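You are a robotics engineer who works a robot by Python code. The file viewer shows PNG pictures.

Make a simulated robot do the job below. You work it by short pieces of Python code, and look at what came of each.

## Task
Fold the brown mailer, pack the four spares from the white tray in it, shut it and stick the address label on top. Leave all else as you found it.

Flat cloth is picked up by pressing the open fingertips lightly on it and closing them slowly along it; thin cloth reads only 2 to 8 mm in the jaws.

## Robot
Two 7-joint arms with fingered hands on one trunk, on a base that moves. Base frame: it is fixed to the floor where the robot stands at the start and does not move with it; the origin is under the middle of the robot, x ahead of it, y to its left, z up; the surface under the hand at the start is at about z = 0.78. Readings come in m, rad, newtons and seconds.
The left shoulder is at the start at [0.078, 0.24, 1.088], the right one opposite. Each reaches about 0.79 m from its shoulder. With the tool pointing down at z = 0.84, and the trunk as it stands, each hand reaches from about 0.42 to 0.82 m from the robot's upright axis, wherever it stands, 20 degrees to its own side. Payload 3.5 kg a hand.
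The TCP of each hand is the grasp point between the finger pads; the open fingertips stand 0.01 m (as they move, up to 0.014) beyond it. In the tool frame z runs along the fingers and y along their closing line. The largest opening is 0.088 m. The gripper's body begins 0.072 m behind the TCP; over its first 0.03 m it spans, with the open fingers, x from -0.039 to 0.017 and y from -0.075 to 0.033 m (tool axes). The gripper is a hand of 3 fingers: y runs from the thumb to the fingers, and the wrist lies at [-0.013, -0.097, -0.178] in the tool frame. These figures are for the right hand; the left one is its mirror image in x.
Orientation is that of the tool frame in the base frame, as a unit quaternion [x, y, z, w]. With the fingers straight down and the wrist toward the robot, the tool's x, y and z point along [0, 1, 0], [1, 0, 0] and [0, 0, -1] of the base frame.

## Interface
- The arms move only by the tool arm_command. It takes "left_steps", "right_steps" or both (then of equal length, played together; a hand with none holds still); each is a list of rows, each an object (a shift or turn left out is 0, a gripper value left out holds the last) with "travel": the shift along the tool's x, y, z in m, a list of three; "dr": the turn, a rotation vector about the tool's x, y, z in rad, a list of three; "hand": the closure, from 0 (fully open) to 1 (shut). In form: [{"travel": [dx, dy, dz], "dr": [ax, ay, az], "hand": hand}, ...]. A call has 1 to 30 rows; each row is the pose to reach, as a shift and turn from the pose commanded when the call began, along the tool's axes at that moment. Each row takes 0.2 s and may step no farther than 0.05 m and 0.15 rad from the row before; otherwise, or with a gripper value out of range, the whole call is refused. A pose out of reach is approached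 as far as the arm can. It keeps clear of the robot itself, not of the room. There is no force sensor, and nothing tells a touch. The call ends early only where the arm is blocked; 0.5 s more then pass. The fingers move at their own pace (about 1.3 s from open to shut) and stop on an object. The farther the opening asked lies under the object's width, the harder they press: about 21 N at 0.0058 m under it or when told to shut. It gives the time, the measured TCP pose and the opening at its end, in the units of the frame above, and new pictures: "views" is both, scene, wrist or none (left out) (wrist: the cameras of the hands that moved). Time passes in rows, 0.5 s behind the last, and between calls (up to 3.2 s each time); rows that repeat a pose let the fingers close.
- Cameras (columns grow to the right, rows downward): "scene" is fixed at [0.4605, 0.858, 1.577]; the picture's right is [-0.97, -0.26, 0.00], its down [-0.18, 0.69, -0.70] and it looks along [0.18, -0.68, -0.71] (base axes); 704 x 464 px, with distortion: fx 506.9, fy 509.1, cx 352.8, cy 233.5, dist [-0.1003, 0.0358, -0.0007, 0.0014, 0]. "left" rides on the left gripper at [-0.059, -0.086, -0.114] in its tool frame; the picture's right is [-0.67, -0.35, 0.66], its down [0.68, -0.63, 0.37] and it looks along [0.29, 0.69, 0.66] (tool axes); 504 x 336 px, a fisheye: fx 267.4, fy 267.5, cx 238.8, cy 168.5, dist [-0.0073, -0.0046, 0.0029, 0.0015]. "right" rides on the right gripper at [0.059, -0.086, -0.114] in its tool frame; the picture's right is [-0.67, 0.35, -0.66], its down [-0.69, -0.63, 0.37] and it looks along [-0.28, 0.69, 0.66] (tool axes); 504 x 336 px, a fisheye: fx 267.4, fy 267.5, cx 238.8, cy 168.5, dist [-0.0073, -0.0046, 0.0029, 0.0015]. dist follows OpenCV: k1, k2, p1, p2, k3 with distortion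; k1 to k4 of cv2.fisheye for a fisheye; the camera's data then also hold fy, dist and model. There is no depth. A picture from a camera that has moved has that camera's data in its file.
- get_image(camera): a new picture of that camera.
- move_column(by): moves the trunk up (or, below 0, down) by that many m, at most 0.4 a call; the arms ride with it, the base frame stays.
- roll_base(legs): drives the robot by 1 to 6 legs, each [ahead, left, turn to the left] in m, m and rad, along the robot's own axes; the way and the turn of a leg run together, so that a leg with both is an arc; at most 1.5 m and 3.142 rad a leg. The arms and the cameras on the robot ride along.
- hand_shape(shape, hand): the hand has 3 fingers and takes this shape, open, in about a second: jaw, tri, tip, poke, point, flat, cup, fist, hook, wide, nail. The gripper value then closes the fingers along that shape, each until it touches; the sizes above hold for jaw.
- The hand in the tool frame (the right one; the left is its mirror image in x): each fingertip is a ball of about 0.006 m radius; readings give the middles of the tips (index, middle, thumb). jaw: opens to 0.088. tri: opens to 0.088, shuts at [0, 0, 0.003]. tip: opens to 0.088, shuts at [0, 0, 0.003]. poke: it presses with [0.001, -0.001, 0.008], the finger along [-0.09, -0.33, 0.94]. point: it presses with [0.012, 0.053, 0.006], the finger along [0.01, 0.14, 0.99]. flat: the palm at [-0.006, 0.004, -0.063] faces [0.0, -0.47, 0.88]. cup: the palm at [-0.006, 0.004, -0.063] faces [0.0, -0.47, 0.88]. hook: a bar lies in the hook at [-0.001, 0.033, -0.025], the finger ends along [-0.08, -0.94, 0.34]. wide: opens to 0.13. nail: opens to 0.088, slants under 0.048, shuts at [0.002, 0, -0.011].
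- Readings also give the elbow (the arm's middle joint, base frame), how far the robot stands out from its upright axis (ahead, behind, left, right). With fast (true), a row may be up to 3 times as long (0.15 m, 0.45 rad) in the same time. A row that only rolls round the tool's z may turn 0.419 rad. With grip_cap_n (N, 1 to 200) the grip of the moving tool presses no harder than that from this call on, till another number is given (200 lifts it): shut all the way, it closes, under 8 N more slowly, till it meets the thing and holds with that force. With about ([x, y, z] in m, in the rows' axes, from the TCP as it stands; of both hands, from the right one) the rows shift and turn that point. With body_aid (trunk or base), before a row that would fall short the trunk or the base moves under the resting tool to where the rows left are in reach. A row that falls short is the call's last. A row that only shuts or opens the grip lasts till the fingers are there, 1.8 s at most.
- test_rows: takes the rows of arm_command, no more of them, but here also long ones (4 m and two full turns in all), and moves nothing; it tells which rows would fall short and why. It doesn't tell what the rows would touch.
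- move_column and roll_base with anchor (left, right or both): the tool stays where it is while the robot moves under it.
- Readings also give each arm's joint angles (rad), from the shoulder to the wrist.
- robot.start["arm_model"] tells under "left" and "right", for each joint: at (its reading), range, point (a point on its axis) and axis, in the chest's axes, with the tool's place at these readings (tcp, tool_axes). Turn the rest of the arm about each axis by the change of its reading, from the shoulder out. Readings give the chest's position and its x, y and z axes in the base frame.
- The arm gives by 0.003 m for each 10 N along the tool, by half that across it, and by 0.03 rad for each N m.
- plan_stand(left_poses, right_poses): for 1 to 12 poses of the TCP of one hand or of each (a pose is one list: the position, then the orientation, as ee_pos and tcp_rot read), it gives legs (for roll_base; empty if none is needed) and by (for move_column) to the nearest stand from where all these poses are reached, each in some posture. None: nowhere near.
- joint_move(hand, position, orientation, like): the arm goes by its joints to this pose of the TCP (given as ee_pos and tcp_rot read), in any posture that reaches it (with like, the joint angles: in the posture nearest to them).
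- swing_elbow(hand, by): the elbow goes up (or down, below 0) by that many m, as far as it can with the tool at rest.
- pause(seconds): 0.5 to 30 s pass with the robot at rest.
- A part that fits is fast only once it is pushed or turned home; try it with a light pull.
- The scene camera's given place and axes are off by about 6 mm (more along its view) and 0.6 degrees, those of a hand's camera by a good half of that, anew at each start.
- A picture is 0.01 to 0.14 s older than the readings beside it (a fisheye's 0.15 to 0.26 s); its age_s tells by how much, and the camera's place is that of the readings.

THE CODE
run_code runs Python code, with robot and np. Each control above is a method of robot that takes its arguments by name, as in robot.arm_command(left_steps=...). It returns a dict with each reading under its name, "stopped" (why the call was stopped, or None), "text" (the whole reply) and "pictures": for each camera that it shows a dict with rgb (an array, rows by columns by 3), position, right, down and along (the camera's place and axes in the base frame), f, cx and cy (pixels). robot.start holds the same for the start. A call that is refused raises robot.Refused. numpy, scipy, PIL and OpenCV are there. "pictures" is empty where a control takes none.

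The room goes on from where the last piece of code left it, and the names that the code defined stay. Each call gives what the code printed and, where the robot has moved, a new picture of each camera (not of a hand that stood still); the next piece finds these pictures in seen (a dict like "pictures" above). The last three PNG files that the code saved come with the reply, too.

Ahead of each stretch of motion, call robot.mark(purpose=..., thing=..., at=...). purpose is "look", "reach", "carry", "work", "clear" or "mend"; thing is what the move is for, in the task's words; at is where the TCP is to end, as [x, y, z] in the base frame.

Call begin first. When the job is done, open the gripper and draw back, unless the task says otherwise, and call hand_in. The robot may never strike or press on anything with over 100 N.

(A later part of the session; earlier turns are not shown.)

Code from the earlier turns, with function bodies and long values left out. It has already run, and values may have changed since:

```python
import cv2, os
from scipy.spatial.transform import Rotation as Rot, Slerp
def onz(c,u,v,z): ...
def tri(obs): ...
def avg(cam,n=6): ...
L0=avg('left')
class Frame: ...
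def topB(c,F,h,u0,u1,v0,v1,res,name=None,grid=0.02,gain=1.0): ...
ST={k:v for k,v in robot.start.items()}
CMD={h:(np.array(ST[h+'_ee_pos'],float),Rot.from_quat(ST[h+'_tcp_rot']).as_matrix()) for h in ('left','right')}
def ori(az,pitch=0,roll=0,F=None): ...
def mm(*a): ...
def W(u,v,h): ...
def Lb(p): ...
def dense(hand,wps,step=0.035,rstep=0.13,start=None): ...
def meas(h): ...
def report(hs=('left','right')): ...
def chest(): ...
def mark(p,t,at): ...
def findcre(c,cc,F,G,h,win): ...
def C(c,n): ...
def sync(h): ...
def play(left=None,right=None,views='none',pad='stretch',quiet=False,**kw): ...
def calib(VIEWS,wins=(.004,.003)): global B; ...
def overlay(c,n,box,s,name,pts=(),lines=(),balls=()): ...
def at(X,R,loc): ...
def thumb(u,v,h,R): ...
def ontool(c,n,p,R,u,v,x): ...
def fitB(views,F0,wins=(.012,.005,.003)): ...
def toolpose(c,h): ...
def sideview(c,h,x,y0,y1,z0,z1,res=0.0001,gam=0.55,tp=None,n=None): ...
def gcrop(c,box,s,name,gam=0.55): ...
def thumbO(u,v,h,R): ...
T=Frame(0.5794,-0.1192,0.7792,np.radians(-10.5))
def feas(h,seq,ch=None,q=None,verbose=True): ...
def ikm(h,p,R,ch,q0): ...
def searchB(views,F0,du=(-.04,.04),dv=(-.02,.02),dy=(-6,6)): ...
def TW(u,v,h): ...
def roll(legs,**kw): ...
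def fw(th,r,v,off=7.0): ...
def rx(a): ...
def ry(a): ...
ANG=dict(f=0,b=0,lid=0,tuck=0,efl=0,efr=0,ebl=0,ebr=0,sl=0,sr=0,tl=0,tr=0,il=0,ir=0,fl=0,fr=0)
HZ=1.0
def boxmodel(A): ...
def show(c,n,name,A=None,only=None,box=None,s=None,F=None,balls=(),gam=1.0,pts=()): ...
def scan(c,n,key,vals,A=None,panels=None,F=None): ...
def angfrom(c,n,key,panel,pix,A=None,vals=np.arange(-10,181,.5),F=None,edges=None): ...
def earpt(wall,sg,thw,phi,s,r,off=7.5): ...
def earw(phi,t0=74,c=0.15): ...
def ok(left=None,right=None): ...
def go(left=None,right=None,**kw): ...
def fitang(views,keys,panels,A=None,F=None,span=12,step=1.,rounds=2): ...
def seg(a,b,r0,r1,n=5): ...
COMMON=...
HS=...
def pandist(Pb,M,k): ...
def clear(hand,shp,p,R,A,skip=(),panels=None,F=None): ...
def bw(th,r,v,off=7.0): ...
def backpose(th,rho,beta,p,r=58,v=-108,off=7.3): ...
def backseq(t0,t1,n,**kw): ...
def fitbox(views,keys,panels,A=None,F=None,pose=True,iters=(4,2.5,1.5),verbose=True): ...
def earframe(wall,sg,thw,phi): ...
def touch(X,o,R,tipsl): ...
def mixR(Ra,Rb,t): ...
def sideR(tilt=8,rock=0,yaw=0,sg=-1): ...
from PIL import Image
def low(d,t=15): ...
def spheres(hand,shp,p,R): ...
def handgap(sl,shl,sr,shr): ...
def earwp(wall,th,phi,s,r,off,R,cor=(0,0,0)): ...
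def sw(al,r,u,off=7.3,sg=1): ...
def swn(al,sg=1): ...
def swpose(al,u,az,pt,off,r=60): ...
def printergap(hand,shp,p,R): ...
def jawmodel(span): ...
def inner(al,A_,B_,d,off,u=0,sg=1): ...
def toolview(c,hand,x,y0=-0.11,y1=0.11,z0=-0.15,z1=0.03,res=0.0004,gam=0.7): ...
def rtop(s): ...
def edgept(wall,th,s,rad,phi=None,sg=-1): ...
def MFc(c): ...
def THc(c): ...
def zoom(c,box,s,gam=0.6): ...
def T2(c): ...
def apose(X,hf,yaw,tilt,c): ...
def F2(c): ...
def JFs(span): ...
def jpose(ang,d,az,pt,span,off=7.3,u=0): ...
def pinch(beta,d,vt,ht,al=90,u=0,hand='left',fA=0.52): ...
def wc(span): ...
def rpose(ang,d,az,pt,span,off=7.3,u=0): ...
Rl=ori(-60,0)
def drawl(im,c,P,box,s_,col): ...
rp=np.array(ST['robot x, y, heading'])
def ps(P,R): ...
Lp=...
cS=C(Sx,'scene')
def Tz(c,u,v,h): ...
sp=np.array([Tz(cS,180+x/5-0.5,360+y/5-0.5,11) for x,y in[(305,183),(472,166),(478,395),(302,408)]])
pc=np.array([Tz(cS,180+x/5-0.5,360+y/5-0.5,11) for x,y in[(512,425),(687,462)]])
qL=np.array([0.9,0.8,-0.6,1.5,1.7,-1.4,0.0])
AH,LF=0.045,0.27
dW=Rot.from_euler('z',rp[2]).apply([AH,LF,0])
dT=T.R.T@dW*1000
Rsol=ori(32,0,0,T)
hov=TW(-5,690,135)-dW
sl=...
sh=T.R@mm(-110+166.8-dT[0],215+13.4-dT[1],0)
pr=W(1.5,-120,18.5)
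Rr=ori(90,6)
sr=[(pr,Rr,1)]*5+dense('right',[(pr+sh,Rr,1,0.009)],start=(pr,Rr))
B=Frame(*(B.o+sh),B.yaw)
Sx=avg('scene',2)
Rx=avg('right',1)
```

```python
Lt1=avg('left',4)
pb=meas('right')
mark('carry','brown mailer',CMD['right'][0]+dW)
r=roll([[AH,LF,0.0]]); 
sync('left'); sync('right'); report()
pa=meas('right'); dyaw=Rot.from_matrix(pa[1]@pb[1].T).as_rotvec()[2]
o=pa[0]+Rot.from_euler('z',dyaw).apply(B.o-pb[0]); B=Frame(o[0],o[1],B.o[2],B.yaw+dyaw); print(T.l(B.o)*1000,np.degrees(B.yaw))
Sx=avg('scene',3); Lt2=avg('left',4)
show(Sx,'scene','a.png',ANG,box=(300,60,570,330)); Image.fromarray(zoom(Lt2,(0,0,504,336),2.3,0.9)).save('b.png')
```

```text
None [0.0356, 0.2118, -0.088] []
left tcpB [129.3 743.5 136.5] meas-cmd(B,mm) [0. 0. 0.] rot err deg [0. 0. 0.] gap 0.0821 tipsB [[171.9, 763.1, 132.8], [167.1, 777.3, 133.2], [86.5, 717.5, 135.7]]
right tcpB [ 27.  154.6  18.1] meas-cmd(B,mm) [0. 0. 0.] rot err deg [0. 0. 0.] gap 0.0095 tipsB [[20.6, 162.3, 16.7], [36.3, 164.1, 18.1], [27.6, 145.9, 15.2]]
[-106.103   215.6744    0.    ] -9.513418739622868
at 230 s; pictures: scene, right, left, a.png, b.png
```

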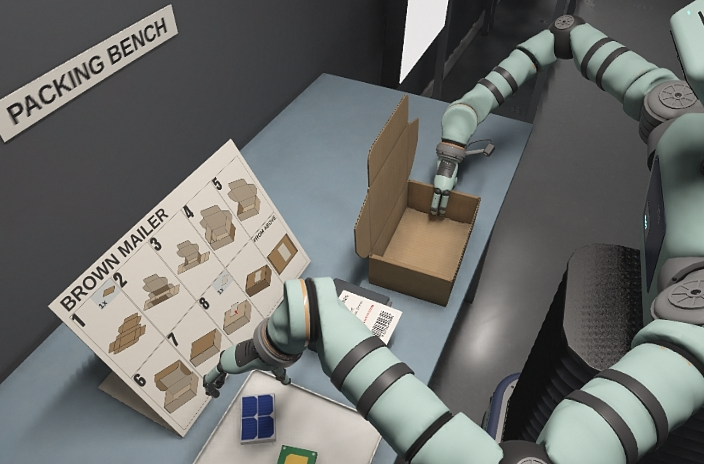

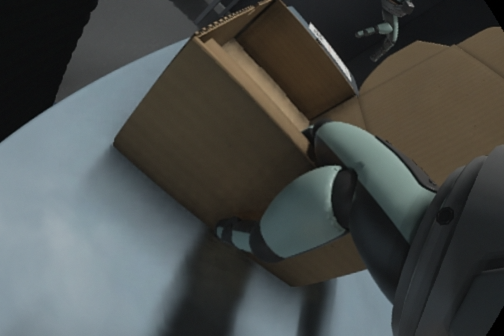

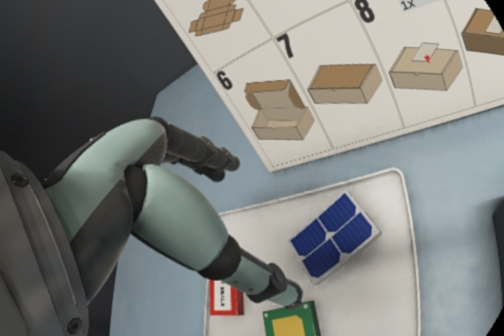

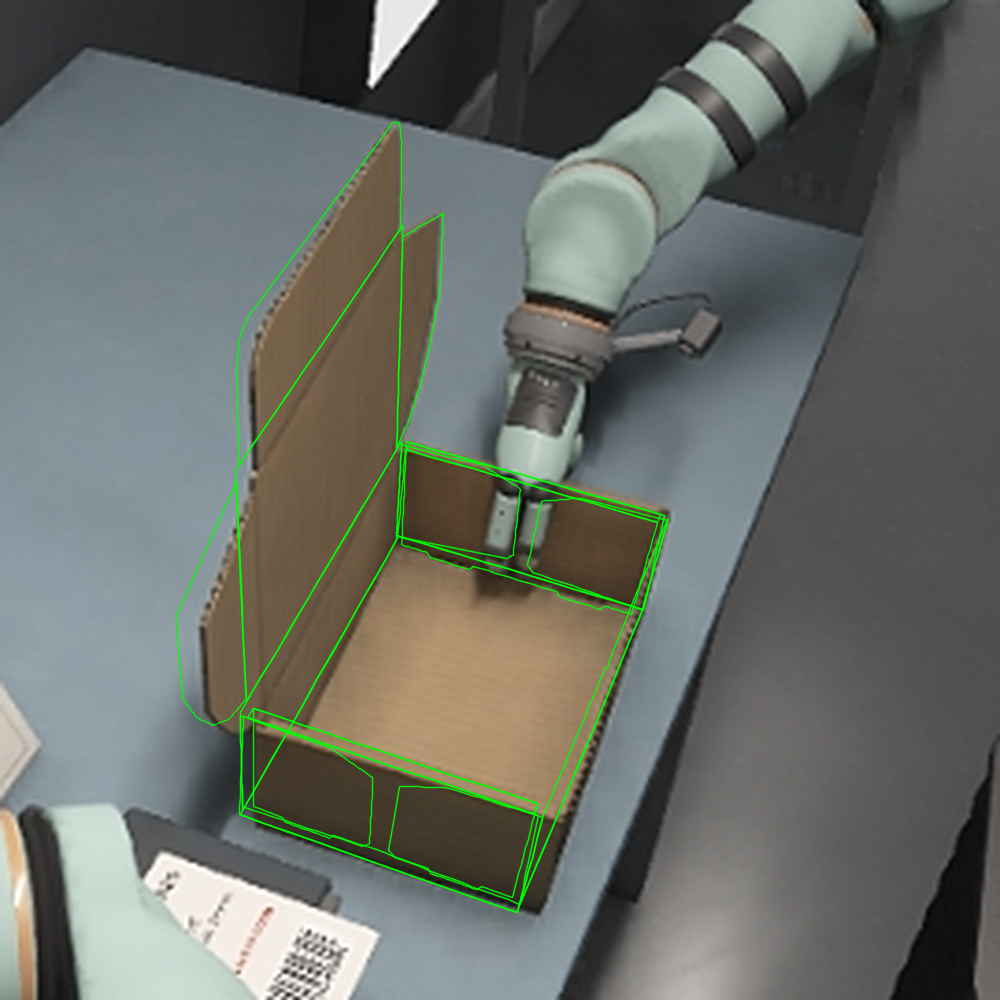

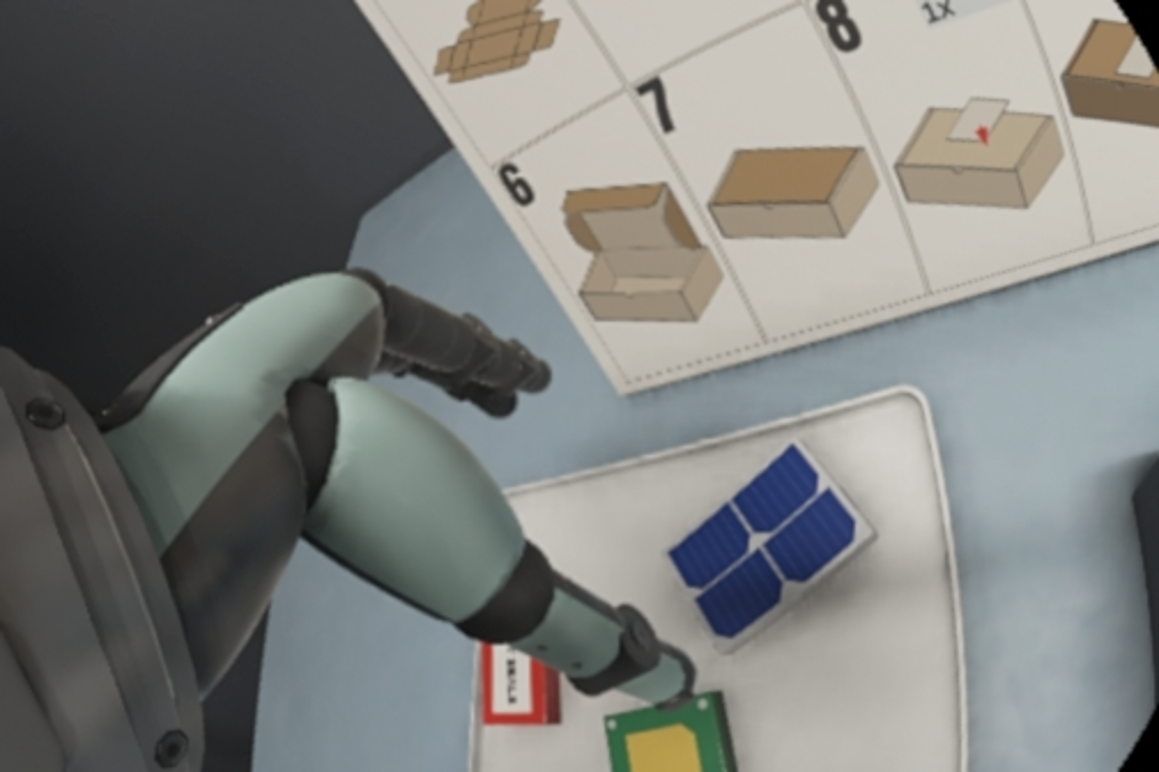

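```python
Bx,Ax=fitbox([('scene',Sx)],['b','f','lid'],['b','tuck','fl','f','sl','fr','sr','base'],F=Frame(*B.w(mm(-6,3,0)),B.yaw-np.radians(3)),iters=(4,2.5,1.5))
B=Bx; ANG.update(Ax); print(T.l(B.o)*1000)
def gz(c,box,s,gam=1.0,step=10):
    im=np.ascontiguousarray(zoom(c,box,s,gam))
    for x in range((box[0]//step+1)*step,box[2],step):
        cv2.putText(im,str(x),(int((x+0.5-box[0])*s)-12,10),0,0.35,(255,0,255),1)
        for y in range((box[1]//step+1)*step,box[3],step): cv2.drawMarker(im,(int((x+0.5-box[0])*s),int((y+0.5-box[1])*s)),(255,0,255),cv2.MARKER_CROSS,4,1)
    for y in range((box[1]//step+1)*step,box[3],step): cv2.putText(im,str(y),(0,int((y+0.5-box[1])*s)+4),0,0.35,(255,0,255),1)
    return im
Image.fromarray(gz(Lt2,(195,180,395,336),6)).save('a.png')
Image.fromarray(gz(Lt1,(100,235,180,336),10)).save('b.png')
Image.fromarray(gz(Sx,(230,385,330,464),11)).save('c.png')
```

```text
fitbox shift [ 0.2 -0.4] yaw -6.98 {'b': 88.7, 'f': 85.9, 'lid': -2.0} 0.081
[-111.9981  218.1227    0.    ]
at 230 s; pictures: a.png, b.png, c.png
```

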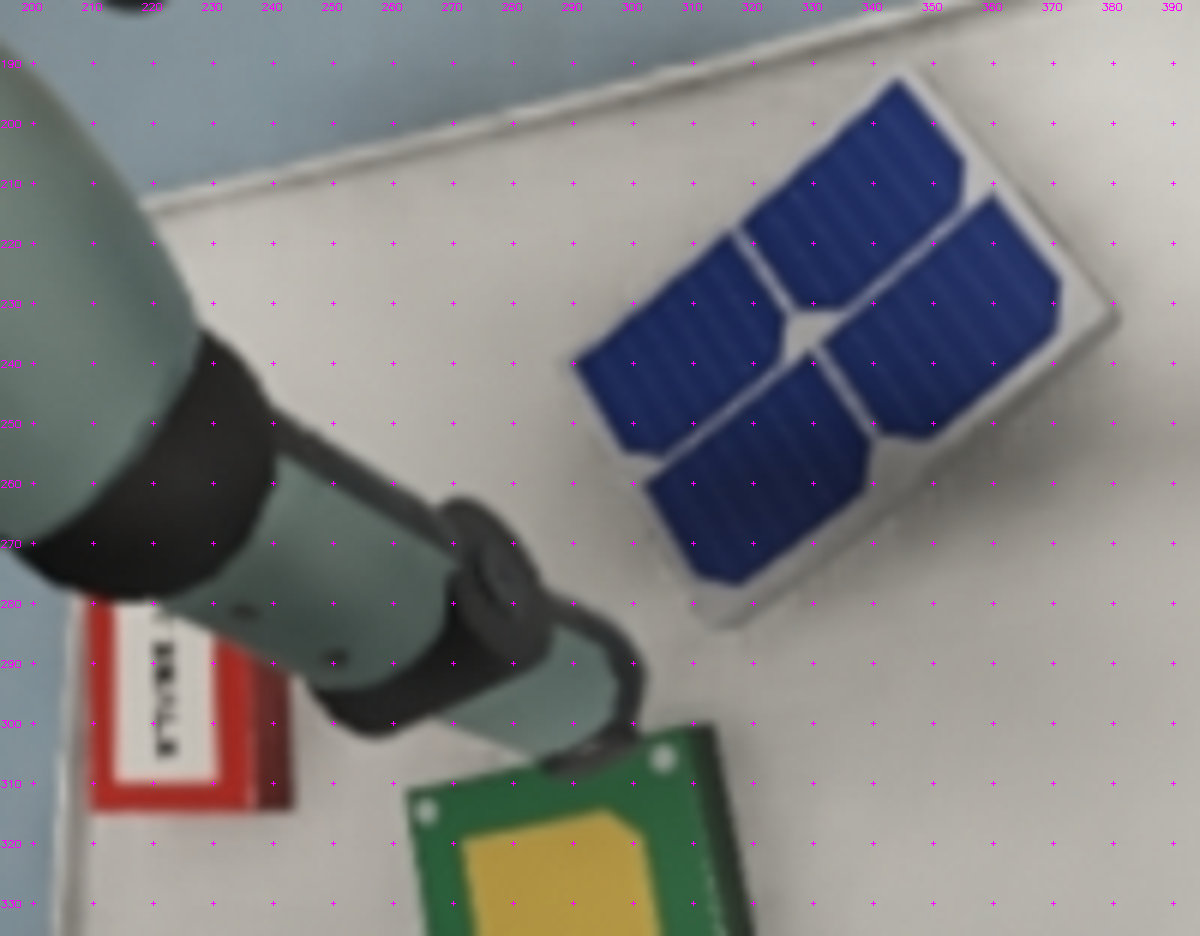

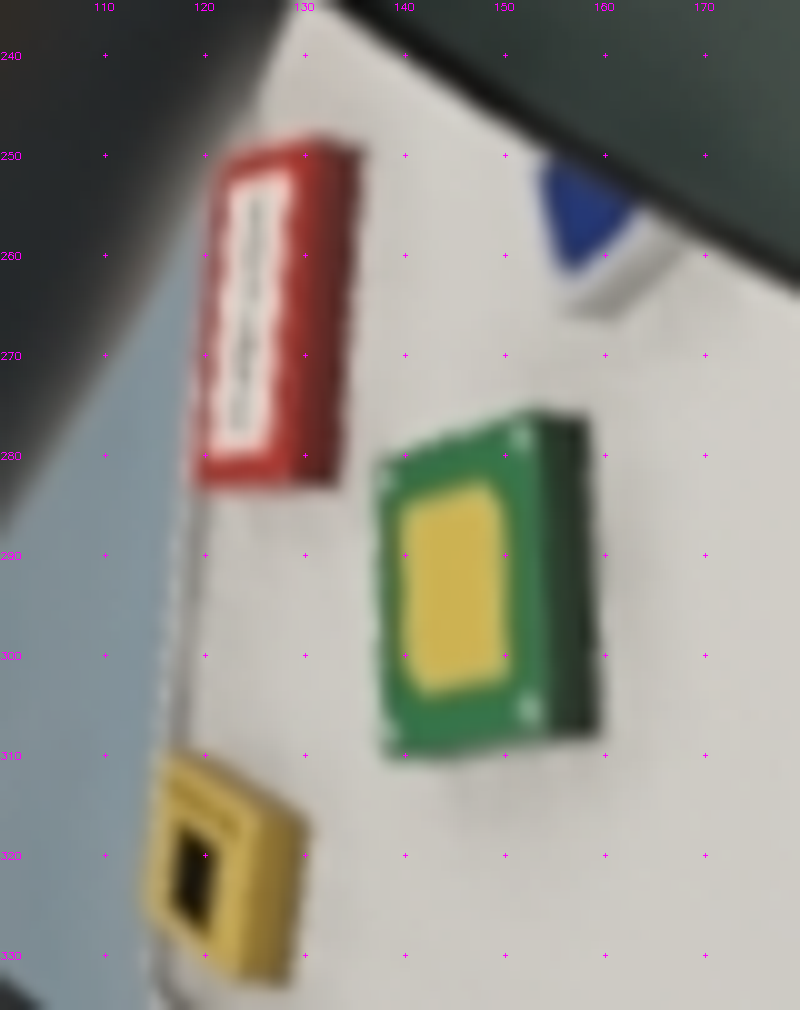

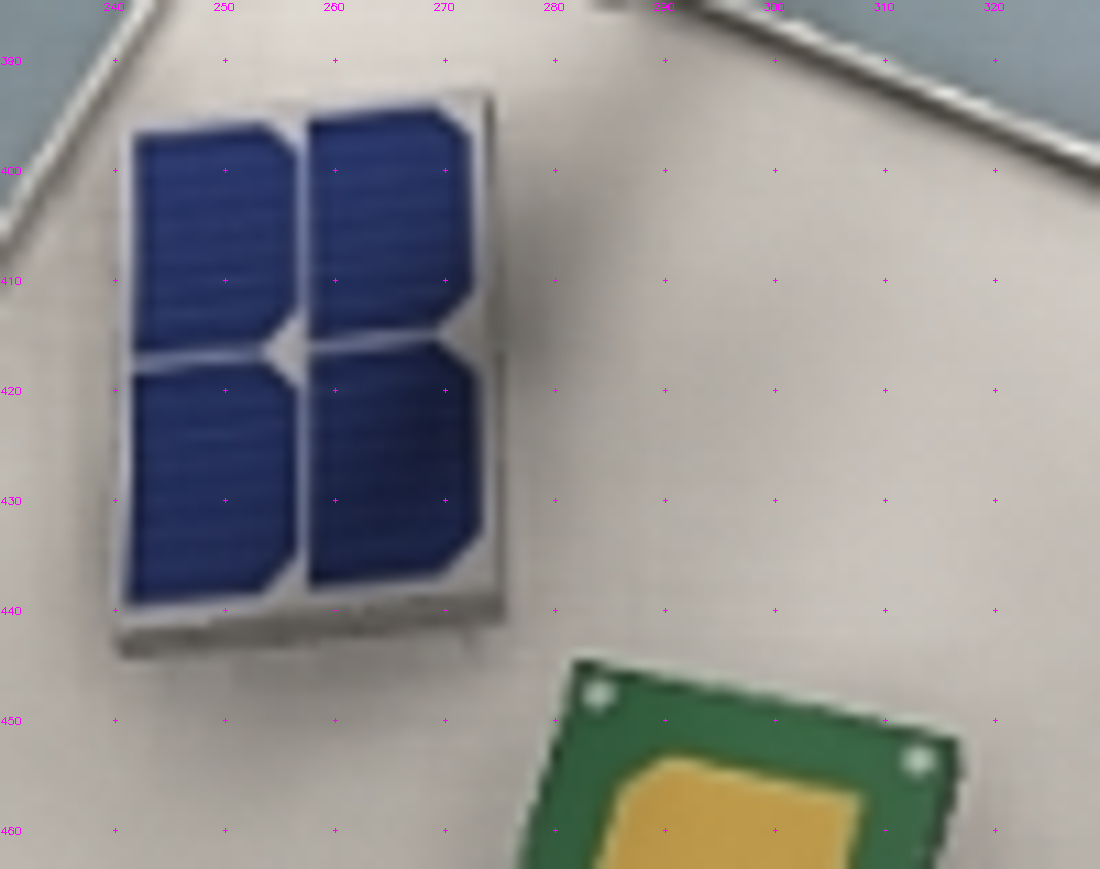

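```python
cS=C(Sx,'scene'); c1=C(Lt1,'left'); c2=C(Lt2,'left'); c0=C(L0,'left')
def T3(o): X,e=tri(o); return (T.l(X)*1000).round(1),(np.array(e)*1000).round(1)
print('solar blue corner',T3([(cS,241.7,396.6),(c2,344.5,192.3)]))
print('solar blue corner2',T3([(cS,241.0,439.7),(c2,289.8,240)]))
print('solar centre',T3([(cS,257.2,416.5),(c2,330.5,235.3)]))
print('solar top corner',T3([(cS,273.7,393.2),(c2,380,231)]))
print('pcb dot',T3([(cS,284,447.6),(c2,305,305.7),(c1,151.6,278.3)]))
print('pcb dot2',T3([(cS,313,453.6),(c1,152.5,305.3)]))
print('pcb dot3',T3([(c2,265.5,314.5),(c1,138,282.3)]))
print('pcb bottom',T3([(c2,313.5,300),(c1,158.3,276)]))
print('red top near R',T3([(c2,237,314.7),(c1,128.3,283.3)]),'L',T3([(c2,209.7,315),(c1,118.8,283.2)]),'bottom',T3([(c2,243.5,314.5),(c1,133.3,283.2)]))
for h in(12,15,18):
    print(h,'red',[Tz(c1,*p,h).round()[:2].tolist() for p in[(121.2,250.5),(131.5,248),(128.3,283.3),(118.8,283.2)]])
    print(h,'yel',[Tz(c1,*p,h).round()[:2].tolist() for p in[(115.8,309.5),(126,317.3),(123.5,332.3),(113.7,325)]])
    print(h,'pcb',[Tz(c1,*p,h).round()[:2].tolist() for p in[(137,280.5),(153.3,275.5),(154.5,308.8),(138,310.5)]])
print('yel bottom',[Tz(c1,*p,3).round()[:2].tolist() for p in[(130.5,316.5),(128.5,333)]],'red bottom',[Tz(c1,*p,3).round()[:2].tolist() for p in[(136,249.3),(133.3,283.2)]])
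print('solar bottom', Tz(cS,240.3,444.3,3),Tz(cS,275.3,441.2,3),'top',Tz(cS,240,441,12),Tz(cS,275,438.3,12))
```

```text
solar blue corner (array([ 43.8, 668.3,  18.9]), array([0.5, 0.5]))
solar blue corner2 (array([  5. , 729.8,  17.6]), array([1., 1.]))
solar centre (array([  4.1, 685.5,  16.3]), array([1.7, 1.7]))
solar top corner (array([  1.7, 638. ,  14.6]), array([1.3, 1.3]))
pcb dot (array([-61.6, 710.6,  15.3]), array([1.2, 1.9, 0.9]))
pcb dot2 (array([-106.9,  698. ,   15. ]), array([0.3, 0.3]))
pcb dot3 (array([-72.8, 758.7,  13.2]), array([0.5, 0.5]))
pcb bottom (array([-55.8, 709.7,   2.4]), array([0.6, 0.6]))
red top near R (array([-77.8, 798.2,  12.8]), array([1.3, 1.3])) L (array([-83.2, 841.7,  13.4]), array([0.5, 0.5])) bottom (array([-76.8, 796.7,   2.9]), array([0.4, 0.4]))
12 red [[-14.0, 856.0], [-8.0, 807.0], [-79.0, 800.0], [-84.0, 845.0]]
12 yel [[-141.0, 846.0], [-147.0, 795.0], [-179.0, 801.0], [-175.0, 850.0]]
12 pcb [[-70.0, 766.0], [-57.0, 710.0], [-112.0, 696.0], [-124.0, 750.0]]
15 red [[-14.0, 849.0], [-9.0, 801.0], [-79.0, 794.0], [-84.0, 838.0]]
15 yel [[-140.0, 839.0], [-146.0, 789.0], [-177.0, 795.0], [-174.0, 843.0]]
15 pcb [[-70.0, 760.0], [-57.0, 705.0], [-111.0, 691.0], [-124.0, 745.0]]
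18 red [[-15.0, 843.0], [-10.0, 795.0], [-79.0, 788.0], [-83.0, 832.0]]
18 yel [[-139.0, 832.0], [-145.0, 783.0], [-176.0, 789.0], [-173.0, 836.0]]
18 pcb [[-70.0, 754.0], [-57.0, 700.0], [-111.0, 686.0], [-123.0, 739.0]]
yel bottom [[-144.0, 794.0], [-179.0, 797.0]] red bottom [[-9.0, 805.0], [-77.0, 797.0]]
solar bottom [  6.2999 732.6473   3.    ] [-41.012  703.3915   3.    ] top [  6.3104 730.7149  12.    ] [-40.9959 702.2124  12.    ]
at 230 s; pictures: none, as the robot has not moved
```

```python
def onp(k,A,a,b,off=0,F=None):
    R,t=boxmodel(A)[k][1]; return (F or B).w((R@np.array([a,b,HZ+off])+t)/1000)
TIP=np.array([0,0,0.003])
def tuckpose(phi,roll,A=None,d=48,v=-95,yaw=-12,tilt=8,c=1):
    A=dict(A or ANG,tuck=phi); R=B.R@Rot.from_euler('z',yaw,degrees=True).as_matrix()@ry(-roll)@B.R.T@sideR(tilt)
    return (onp('tuck',A,311+d,v)-R@TIP,R,c)
def flappose(sg,phi,lam,yaw,tilt=8,rho=110,s=57,c=1,A=None):
    k='fl' if sg>0 else 'fr'; A=dict(A or ANG,lid=lam); A[k]=phi
    R=sideR(tilt,0,sg*yaw,sg); return (onp(k,A,156.8+rho,sg*(111.7+s))-R@TIP,R,c)
rp=np.array(ST['robot x, y, heading']); print('robot in B',Lb(np.array([rp[0],rp[1],0.7792])),np.degrees(rp[2]-B.yaw))
for back in (0,0.07):
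    ch=(chest()[0]-B.R@[back,0,0],chest()[1]); print('== back',back)
    q=np.array(ST['right_joint angles'])
    s=dense('right',[(W(0,-120,105),ori(90,6),0.7),tuckpose(0,0,v=-140)]); q=feas('right',s,ch=ch,q=q)
    for phi,ro in[(0,5),(45,45),(90,80),(125,105)]:
        w=tuckpose(phi,ro); q=feas('right',dense('right',[w],start=s[-1][:2]),ch=ch,q=q); s=[w]
        if back==0: print('     tuck',phi,Lb(w[0]),low(clear('right',jawmodel(0.013),w[0],w[1],dict(ANG,tuck=phi))))
    for h,sg in(('right',-1),('left',1)):
        if h=='left': q=np.array([0.5,0.9,-0.5,1.8,1.5,-0.6,0.9]); s=[flappose(sg,0,-2,20)]
        for phi,lam,yaw in[(0,-2,20),(45,-2,35),(92,-2,58),(92,25,58),(92,48,58)]:
            w=flappose(sg,phi,lam,yaw); print(h,phi,lam,Lb(w[0]),end=''); q=feas(h,dense(h,[w],start=s[-1][:2])+[w]*3,ch=ch,q=q); s=[w]
```

```text
robot in B [-481.6   37.8    0. ] 1.9429435387470537
== back 0
  err 0.0 mm margin (np.float64(0.48), np.int64(4)) q [ 1.3   1.62 -1.23  2.04  1.96  0.18  1.08] elbow [ 0.19 -0.32  1.14]
  err 0.0 mm margin (np.float64(0.43), np.int64(4)) q [ 1.62  1.53 -1.59  2.08  2.17  0.41  0.71] elbow [ 0.23 -0.3   1.16]
     tuck 0 [ 92.  -97.9 281. ] {'index': (-2, 'tuck'), 'middle': (0, 'tuck'), 'thumb': (-1, 'tuck')}
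  err 0.0 mm margin (np.float64(0.41), np.int64(4)) q [ 1.14  1.45 -1.25  2.07  1.42  0.84  0.39] elbow [ 0.22 -0.31  1.09]
     tuck 45 [ 57.  -97.8 268.8] {'index': (-1, 'tuck'), 'middle': (-1, 'tuck'), 'thumb': (-1, 'tuck')}
  err 0.0 mm margin (np.float64(0.49), np.int64(4)) q [ 0.92  1.26 -1.08  1.82  0.69  1.15  0.2 ] elbow [ 0.23 -0.3   1.02]
     tuck 90 [ 40.9 -97.8 235.5] {'index': (0, 'tuck'), 'middle': (-2, 'tuck'), 'thumb': (-1, 'tuck')}
  err 0.0 mm margin (np.float64(0.76), np.int64(4)) q [ 0.89  1.08 -0.98  1.53  0.19  1.42  0.06] elbow [ 0.25 -0.27  0.98]
     tuck 125 [ 48.  -97.8 207.3] {'index': (0, 'tuck'), 'middle': (-3, 'tuck'), 'thumb': (-2, 'tuck')}
right 0 -2 [  86.2 -171.5  188.9]  err 0.0 mm margin (np.float64(0.47), np.int64(4)) q [ 1.03  1.56 -1.22  2.05  1.98  0.46  0.77] elbow [ 0.19 -0.32  1.1 ]
right 45 -2 [  45.3 -154.4  191.2]  err 0.0 mm margin (np.float64(0.15), np.int64(4)) q [ 1.22  1.57 -1.49  2.37  2.31  1.07  0.13] elbow [ 0.2  -0.32  1.12]
right 92 -2 [  27.8 -111.3  192.2]  err 0.0 mm margin (np.float64(0.03), np.int64(4)) q [ 0.76  0.97 -0.9   2.46  2.08  1.96 -0.91] elbow [ 0.24 -0.26  0.94]
right 92 25 [ -18.  -111.3  156.9]  err 2.7 mm margin (np.float64(0.0), np.int64(4)) q [ 0.32  0.69 -0.69  2.51  1.94  1.66 -1.07] elbow [ 0.14 -0.21  0.85]
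right 92 48 [ -40.8 -111.3  113.1]  err 0.0 mm margin (np.float64(0.03), np.int64(4)) q [ 0.13  0.62 -0.7   2.45  1.84  1.45 -0.93] elbow [ 0.08 -0.19  0.83]
left 0 -2 [ 86.2 171.5 188.9]  err 0.0 mm margin (np.float64(0.49), np.int64(4)) q [ 0.51  0.51 -0.14  2.02  0.96 -0.81  1.62] elbow [0.27 0.56 0.84]
left 45 -2 [ 45.3 154.4 191.2]  err 0.0 mm margin (np.float64(0.24), np.int64(4)) q [ 0.36  0.14 -0.14  2.28  0.46 -1.08  1.81] elbow [0.21 0.47 0.79]
left 92 -2 [ 27.8 111.3 192.2]  err 0.0 mm margin (np.float64(0.21), np.int64(4)) q [ 0.32 -0.12 -0.49  2.25 -0.42 -1.25  2.27] elbow [0.18 0.38 0.79]
left 92 25 [-18.  111.3 156.9]  err 0.0 mm margin (np.float64(0.2), np.int64(4)) q [ 0.07 -0.12 -0.6   2.31 -0.6  -1.08  2.27] elbow [0.1  0.39 0.79]
left 92 48 [-40.8 111.3 113.1]  err 0.0 mm margin (np.float64(0.22), np.int64(4)) q [-0.12 -0.13 -0.62  2.27 -0.79 -0.84  2.31] elbow [0.05 0.4  0.8 ]
== back 0.07
  err 0.0 mm margin (np.float64(0.78), np.int64(4)) q [ 1.47  1.44 -1.38  1.73  1.14  0.16  1.93] elbow [ 0.18 -0.29  1.14]
  err 0.0 mm margin (np.float64(0.76), np.int64(4)) q [ 0.99  1.15 -0.64  1.76  1.22 -0.26  1.68] elbow [ 0.19 -0.27  1.02]
  err 0.0 mm margin (np.float64(0.73), np.int64(4)) q [ 0.78  1.04 -0.56  1.76  0.75  0.31  1.13] elbow [ 0.17 -0.27  0.97]
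  err 0.0 mm margin (np.float64(0.8), np.int64(4)) q [ 0.79  0.93 -0.64  1.49  0.21  0.96  0.73] elbow [ 0.18 -0.24  0.95]
  err 0.0 mm margin (np.float64(1.1), np.int64(4)) q [ 0.91  0.79 -0.66  1.13 -0.22  1.48  0.38] elbow [ 0.22 -0.21  0.94]
right 0 -2 [  86.2 -171.5  188.9]  err 0.0 mm margin (np.float64(0.78), np.int64(4)) q [ 0.62  1.05 -0.37  1.74  1.28 -0.28  1.47] elbow [ 0.14 -0.27  0.96]
right 45 -2 [  45.3 -154.4  191.2]  err 0.0 mm margin (np.float64(0.44), np.int64(4)) q [ 0.42  0.36  0.11  2.08  0.75 -0.95  1.69] elbow [ 0.11 -0.13  0.82]
right 92 -2 [  27.8 -111.3  192.2]  err 0.0 mm margin (np.float64(0.31), np.int64(4)) q [ 0.41 -0.02 -0.1   2.2  -0.11 -1.14  2.08] elbow [ 0.11 -0.01  0.8 ]
right 92 25 [ -18.  -111.3  156.9]  err 0.0 mm margin (np.float64(0.22), np.int64(4)) q [ 0.19 -0.03 -0.18  2.29 -0.22 -1.02  2.09] elbow [ 0.04 -0.01  0.79]
right 92 48 [ -40.8 -111.3  113.1]  err 0.0 mm margin (np.float64(0.23), np.int64(4)) q [ 0.03 -0.06 -0.22  2.26 -0.36 -0.8   2.09] elbow [-0.01  0.    0.79]
left 0 -2 [ 86.2 171.5 188.9]  err 0.0 mm margin (np.float64(0.79), np.int64(4)) q [ 0.71  0.57 -0.24  1.72  1.03 -0.65  1.53] elbow [0.25 0.57 0.88]
left 45 -2 [ 45.3 154.4 191.2]  err 0.0 mm margin (np.float64(0.49), np.int64(4)) q [ 0.54  0.16 -0.09  2.02  0.48 -0.98  1.77] elbow [0.19 0.47 0.81]
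left 92 -2 [ 27.8 111.3 192.2]  err 0.0 mm margin (np.float64(0.27), np.int64(2)) q [ 0.51 -0.11 -0.34  2.03 -0.36 -1.18  2.28] elbow [0.16 0.39 0.81]
left 92 25 [-18.  111.3 156.9]  err 0.0 mm margin (np.float64(0.28), np.int64(2)) q [ 0.3  -0.12 -0.44  2.12 -0.49 -1.08  2.29] elbow [0.1  0.39 0.79]
left 92 48 [-40.8 111.3 113.1]  err 0.0 mm margin (np.float64(0.26), np.int64(2)) q [ 0.13 -0.14 -0.47  2.1  -0.65 -0.89  2.32] elbow [0.05 0.4  0.79]
at 230 s; pictures: none, as the robot has not moved
```

```python
print(COMMON.keys(), HS.keys())
for k,v in COMMON.items(): print(k,[(np.round(np.array(a)*1000).tolist(),round(b*1000)) for a,b in v])
s=avg('scene',6); l=avg('left',6); r_=avg('right',6)
Image.fromarray(s['rgb']).resize((1408,928),Image.BICUBIC).save('s.png')
Image.fromarray(zoom(l,(0,0,504,336),2.2,0.8)).save('l.png')
Image.fromarray(zoom(r_,(0,0,504,336),2.2,0.8)).save('r.png')
report()
print(ST['left_joint angles'],ST['right_joint angles'])
```

```text
dict_keys(['palm', 'flange', 'wrist', 'cam']) dict_keys(['flat', 'point'])
palm [([0.0, 8.0, -62.0], 16), ([-4.0, -16.0, -83.0], 20), ([-8.0, -40.0, -105.0], 24)]
flange [([-13.0, -64.0, -134.0], 40)]
wrist [([-13.0, -97.0, -178.0], 52)]
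cam [([63.0, -93.0, -121.0], 24)]
left tcpB [133.9 461.  136.5] meas-cmd(B,mm) [0. 0. 0.] rot err deg [0. 0. 0.] gap 0.0821 tipsB [[177.5, 478.3, 132.8], [173.4, 492.7, 133.2], [89.7, 437.4, 135.7]]
right tcpB [  -0.3 -121.5   18.1] meas-cmd(B,mm) [0. 0. 0.] rot err deg [0. 0. 0.] gap 0.0095 tipsB [[-6.3, -113.5, 16.7], [9.6, -112.5, 18.1], [-0.1, -130.2, 15.2]]
[1.196, 1.279, -0.846, 1.532, 1.407, -1.524, 1.478] [1.539, 1.271, -1.745, 1.808, -0.887, 0.634, 1.698]
at 230 s; pictures: s.png, l.png, r.png
```

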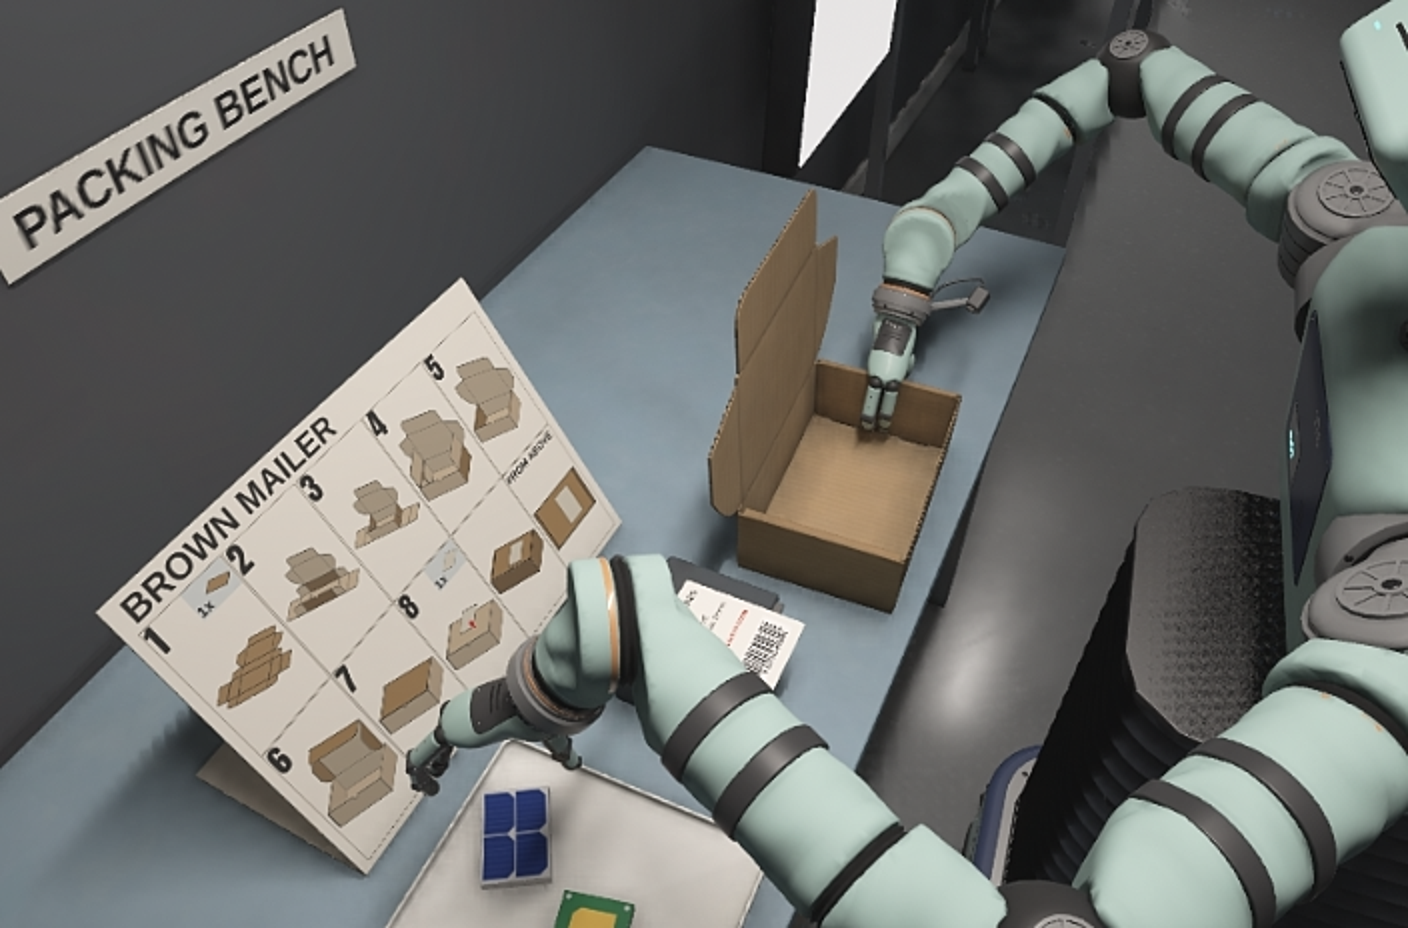

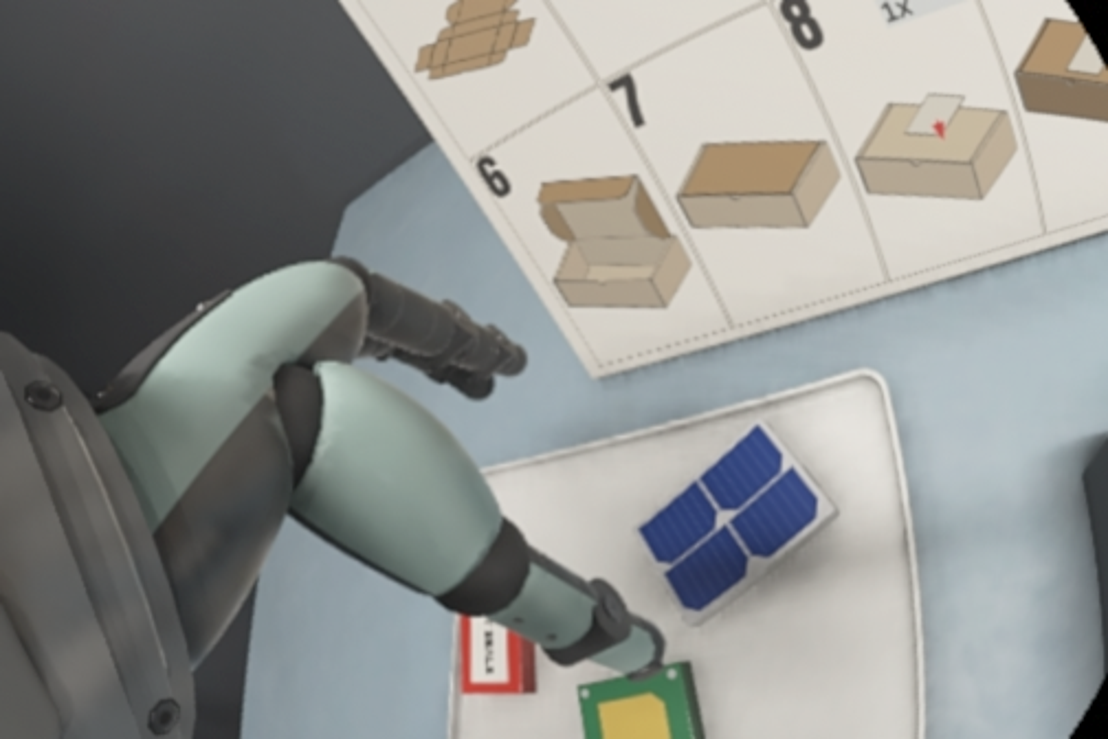

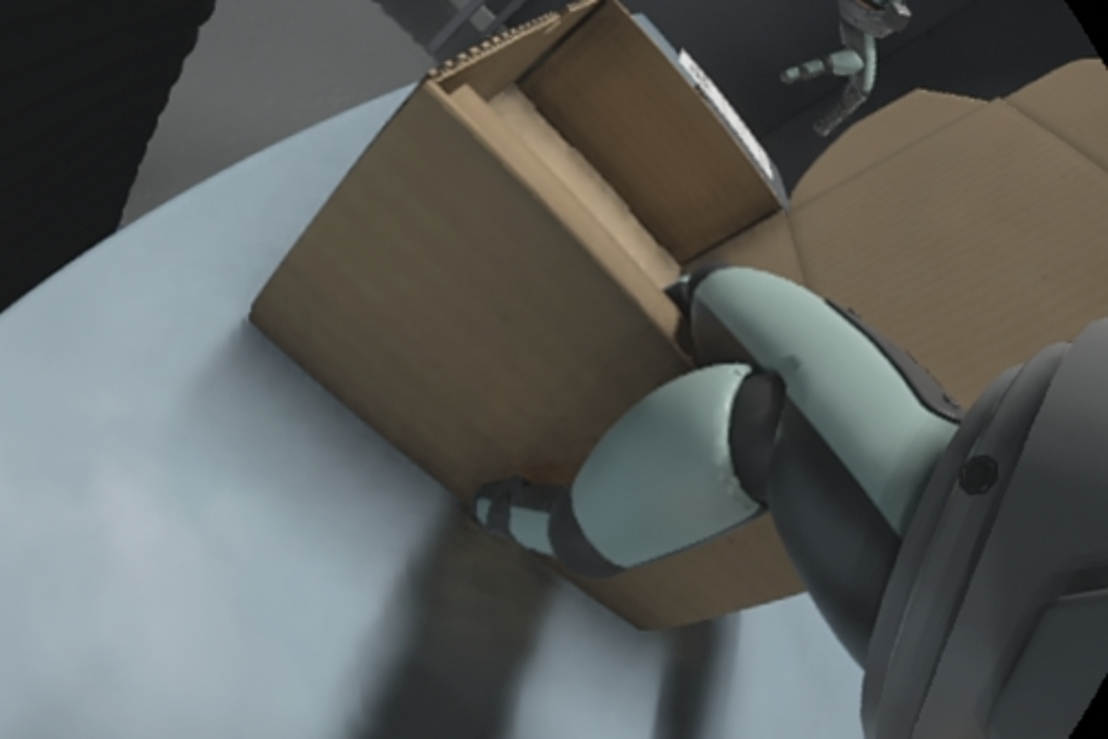

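```python
cs=C(s,'scene'); cl=C(l,'left')
a=topB(cs,T,0.015,-0.06,0.07,0.62,0.75,0.00025,grid=0.02); b=topB(cl,T,0.015,-0.06,0.07,0.62,0.75,0.00025,grid=0.02)
def rect(im,c,w,d,az,u1=70,v1=750,res=0.25):
    a=np.radians(az); e1=np.array([np.cos(a),np.sin(a)]); e2=np.array([-np.sin(a),np.cos(a)])
    P=[np.array(c)+e1*w/2*i+e2*d/2*j for i,j in((1,1),(1,-1),(-1,-1),(-1,1))]
    cv2.polylines(im,[np.array([[(v1-p[1])/res,(u1-p[0])/res] for p in P]).round().astype(np.int32)],True,(0,255,0),1)
for im in(a,b): rect(im,(4.3,685.5),55,78,31)
Image.fromarray(np.hstack([a,b])).save('a.png')
print(T.l(CMD['left'][0])*1000, np.degrees(T.yaw), np.degrees(B.yaw))
```

```text
[ -6.6136 686.4901 136.5   ] -10.5 -6.984972135898298
at 230 s; pictures: a.png
```

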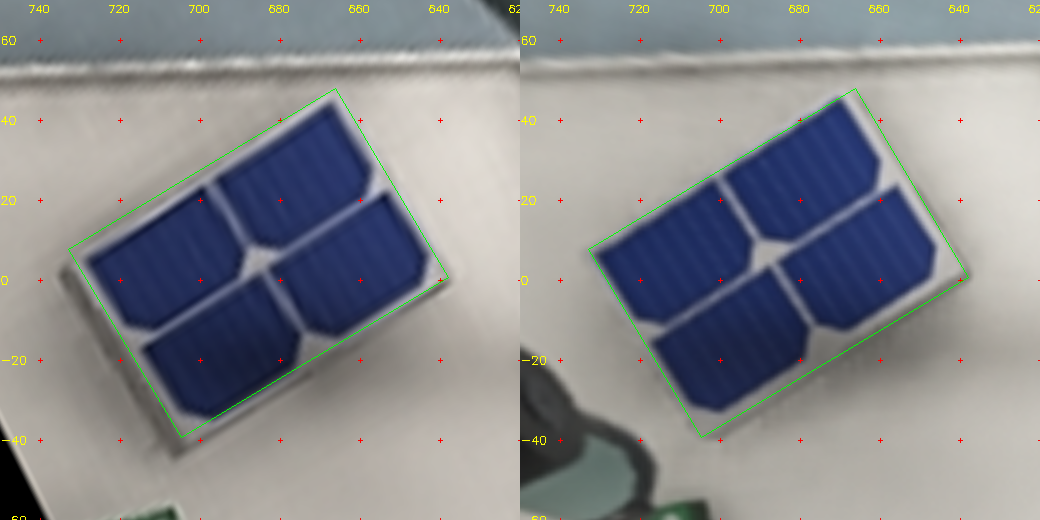

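```python
p0,R0=CMD['right']
pw,Rw,_=tuckpose(0,0,v=-150)
print(Lb(pw))
wr=[(p0,R0,0.85),(p0,R0,0.75),(p0+np.array([0,0,0.095]),R0,0.75,0.03),(W(20,-165,190),mixR(R0,Rw,0.5),0.75,0.04),(pw,Rw,0.75,0.04)]
sr=dense('right',wr); print(len(sr)); feas('right',sr); print(ok(right=sr))
for p,R,g in sr[2:]: print(Lb(p),low(clear('right',jawmodel((143-130*g)/1000),p,R,ANG),14))
Rg=ori(31,0,0,T); pg=TW(4.8,686,14); print(T.l(pg))
```

```text
[  92.  -152.9  281. ]
22
  err 0.0 mm margin (np.float64(0.49), np.int64(4)) q [ 1.15  1.62 -1.06  2.02  1.82  0.12  1.24] elbow [ 0.19 -0.32  1.13]
True
[  -0.3 -121.5   41.9] {'palm': (10, 'tr'), 'index': (9, 'ir'), 'middle': (8, 'tr'), 'thumb': (11, 'ebr')}
[  -0.3 -121.5   65.6] {'index': (9, 'ir'), 'middle': (9, 'ir'), 'thumb': (11, 'ebr')}
[  -0.3 -121.5   89.3] {'index': (13, 'ir'), 'middle': (12, 'tr')}
[  -0.3 -121.5  113.1] {}
[   2.3 -126.9  122.7] {}
[   4.8 -132.4  132.3] {}
[   7.3 -137.8  141.9] {}
[   9.9 -143.3  151.5] {}
[  12.4 -148.7  161.2] {}
[  14.9 -154.1  170.8] {}
[  17.5 -159.6  180.4] {}
[  20. -165.  190.] {}
[  29.  -163.5  201.4] {}
[  38.  -162.   212.7] {}
[  47.  -160.5  224.1] {}
[  56.  -159.   235.5] {}
[  65.  -157.4  246.8] {}
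[  74.  -155.9  258.2] {}
[  83.  -154.4  269.6] {}
[  92.  -152.9  281. ] {}
[0.0048 0.686  0.014 ]
at 230 s; pictures: scene
```

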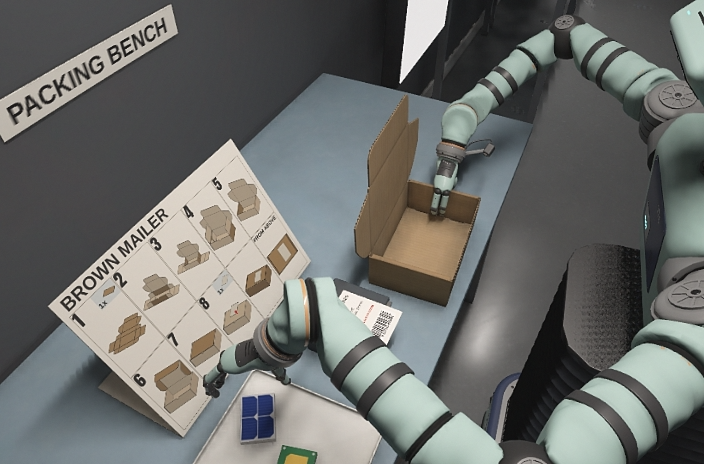

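```python
sr=dense('right',[(p0,R0,0.86),(p0,R0,0.75),(p0+np.array([0,0,0.012]),R0,0.75),(p0+np.array([0,0,0.095]),R0,0.75,0.025)])
sl=dense('left',[(TW(4.8,686,55),Rg,0.2,0.025),(TW(4.8,686,24),Rg,0.24,0.016),(pg,Rg,0.24,0.012)])
print(len(sr),len(sl))
mark('reach','solar panel (spare)',pg)
go(left=sl,right=sr,grip_cap_n=10)
s=avg('scene',4); l=avg('left',4); r_=avg('right',4)
show(r_,'right','r.png',gam=0.8,only=['sr','tr','ir','f','b','base'])
Image.fromarray(zoom(s,(340,130,520,330),5,0.8)).save('s.png')
Image.fromarray(zoom(l,(100,60,400,336),3.5,0.9)).save('l.png')
```

```text
7 7
EXTRA ["left joints allow a turn about the tool's z of: [1.396, -1.396]", "right joints allow a turn about the tool's z of: [0.349, -5.585]"]
left tcpB [146.2 461.7  15.8] meas-cmd(B,mm) [0.9 1.9 1.8] rot err deg [ 0.2 -0.1  0. ] gap 0.0672 tipsB [[182.0, 475.1, 10.0], [174.0, 486.3, 12.8], [118.8, 447.7, 11.7]]
right tcpB [  -3.1 -122.9  112.2] meas-cmd(B,mm) [-2.9 -1.4 -0.9] rot err deg [0. 0. 0.] gap 0.0335 tipsB [[-8.2, -99.8, 111.2], [6.7, -101.3, 111.2], [-4.3, -145.2, 108.1]]
at 233 s; pictures: scene, right, left, r.png, s.png, l.png
```

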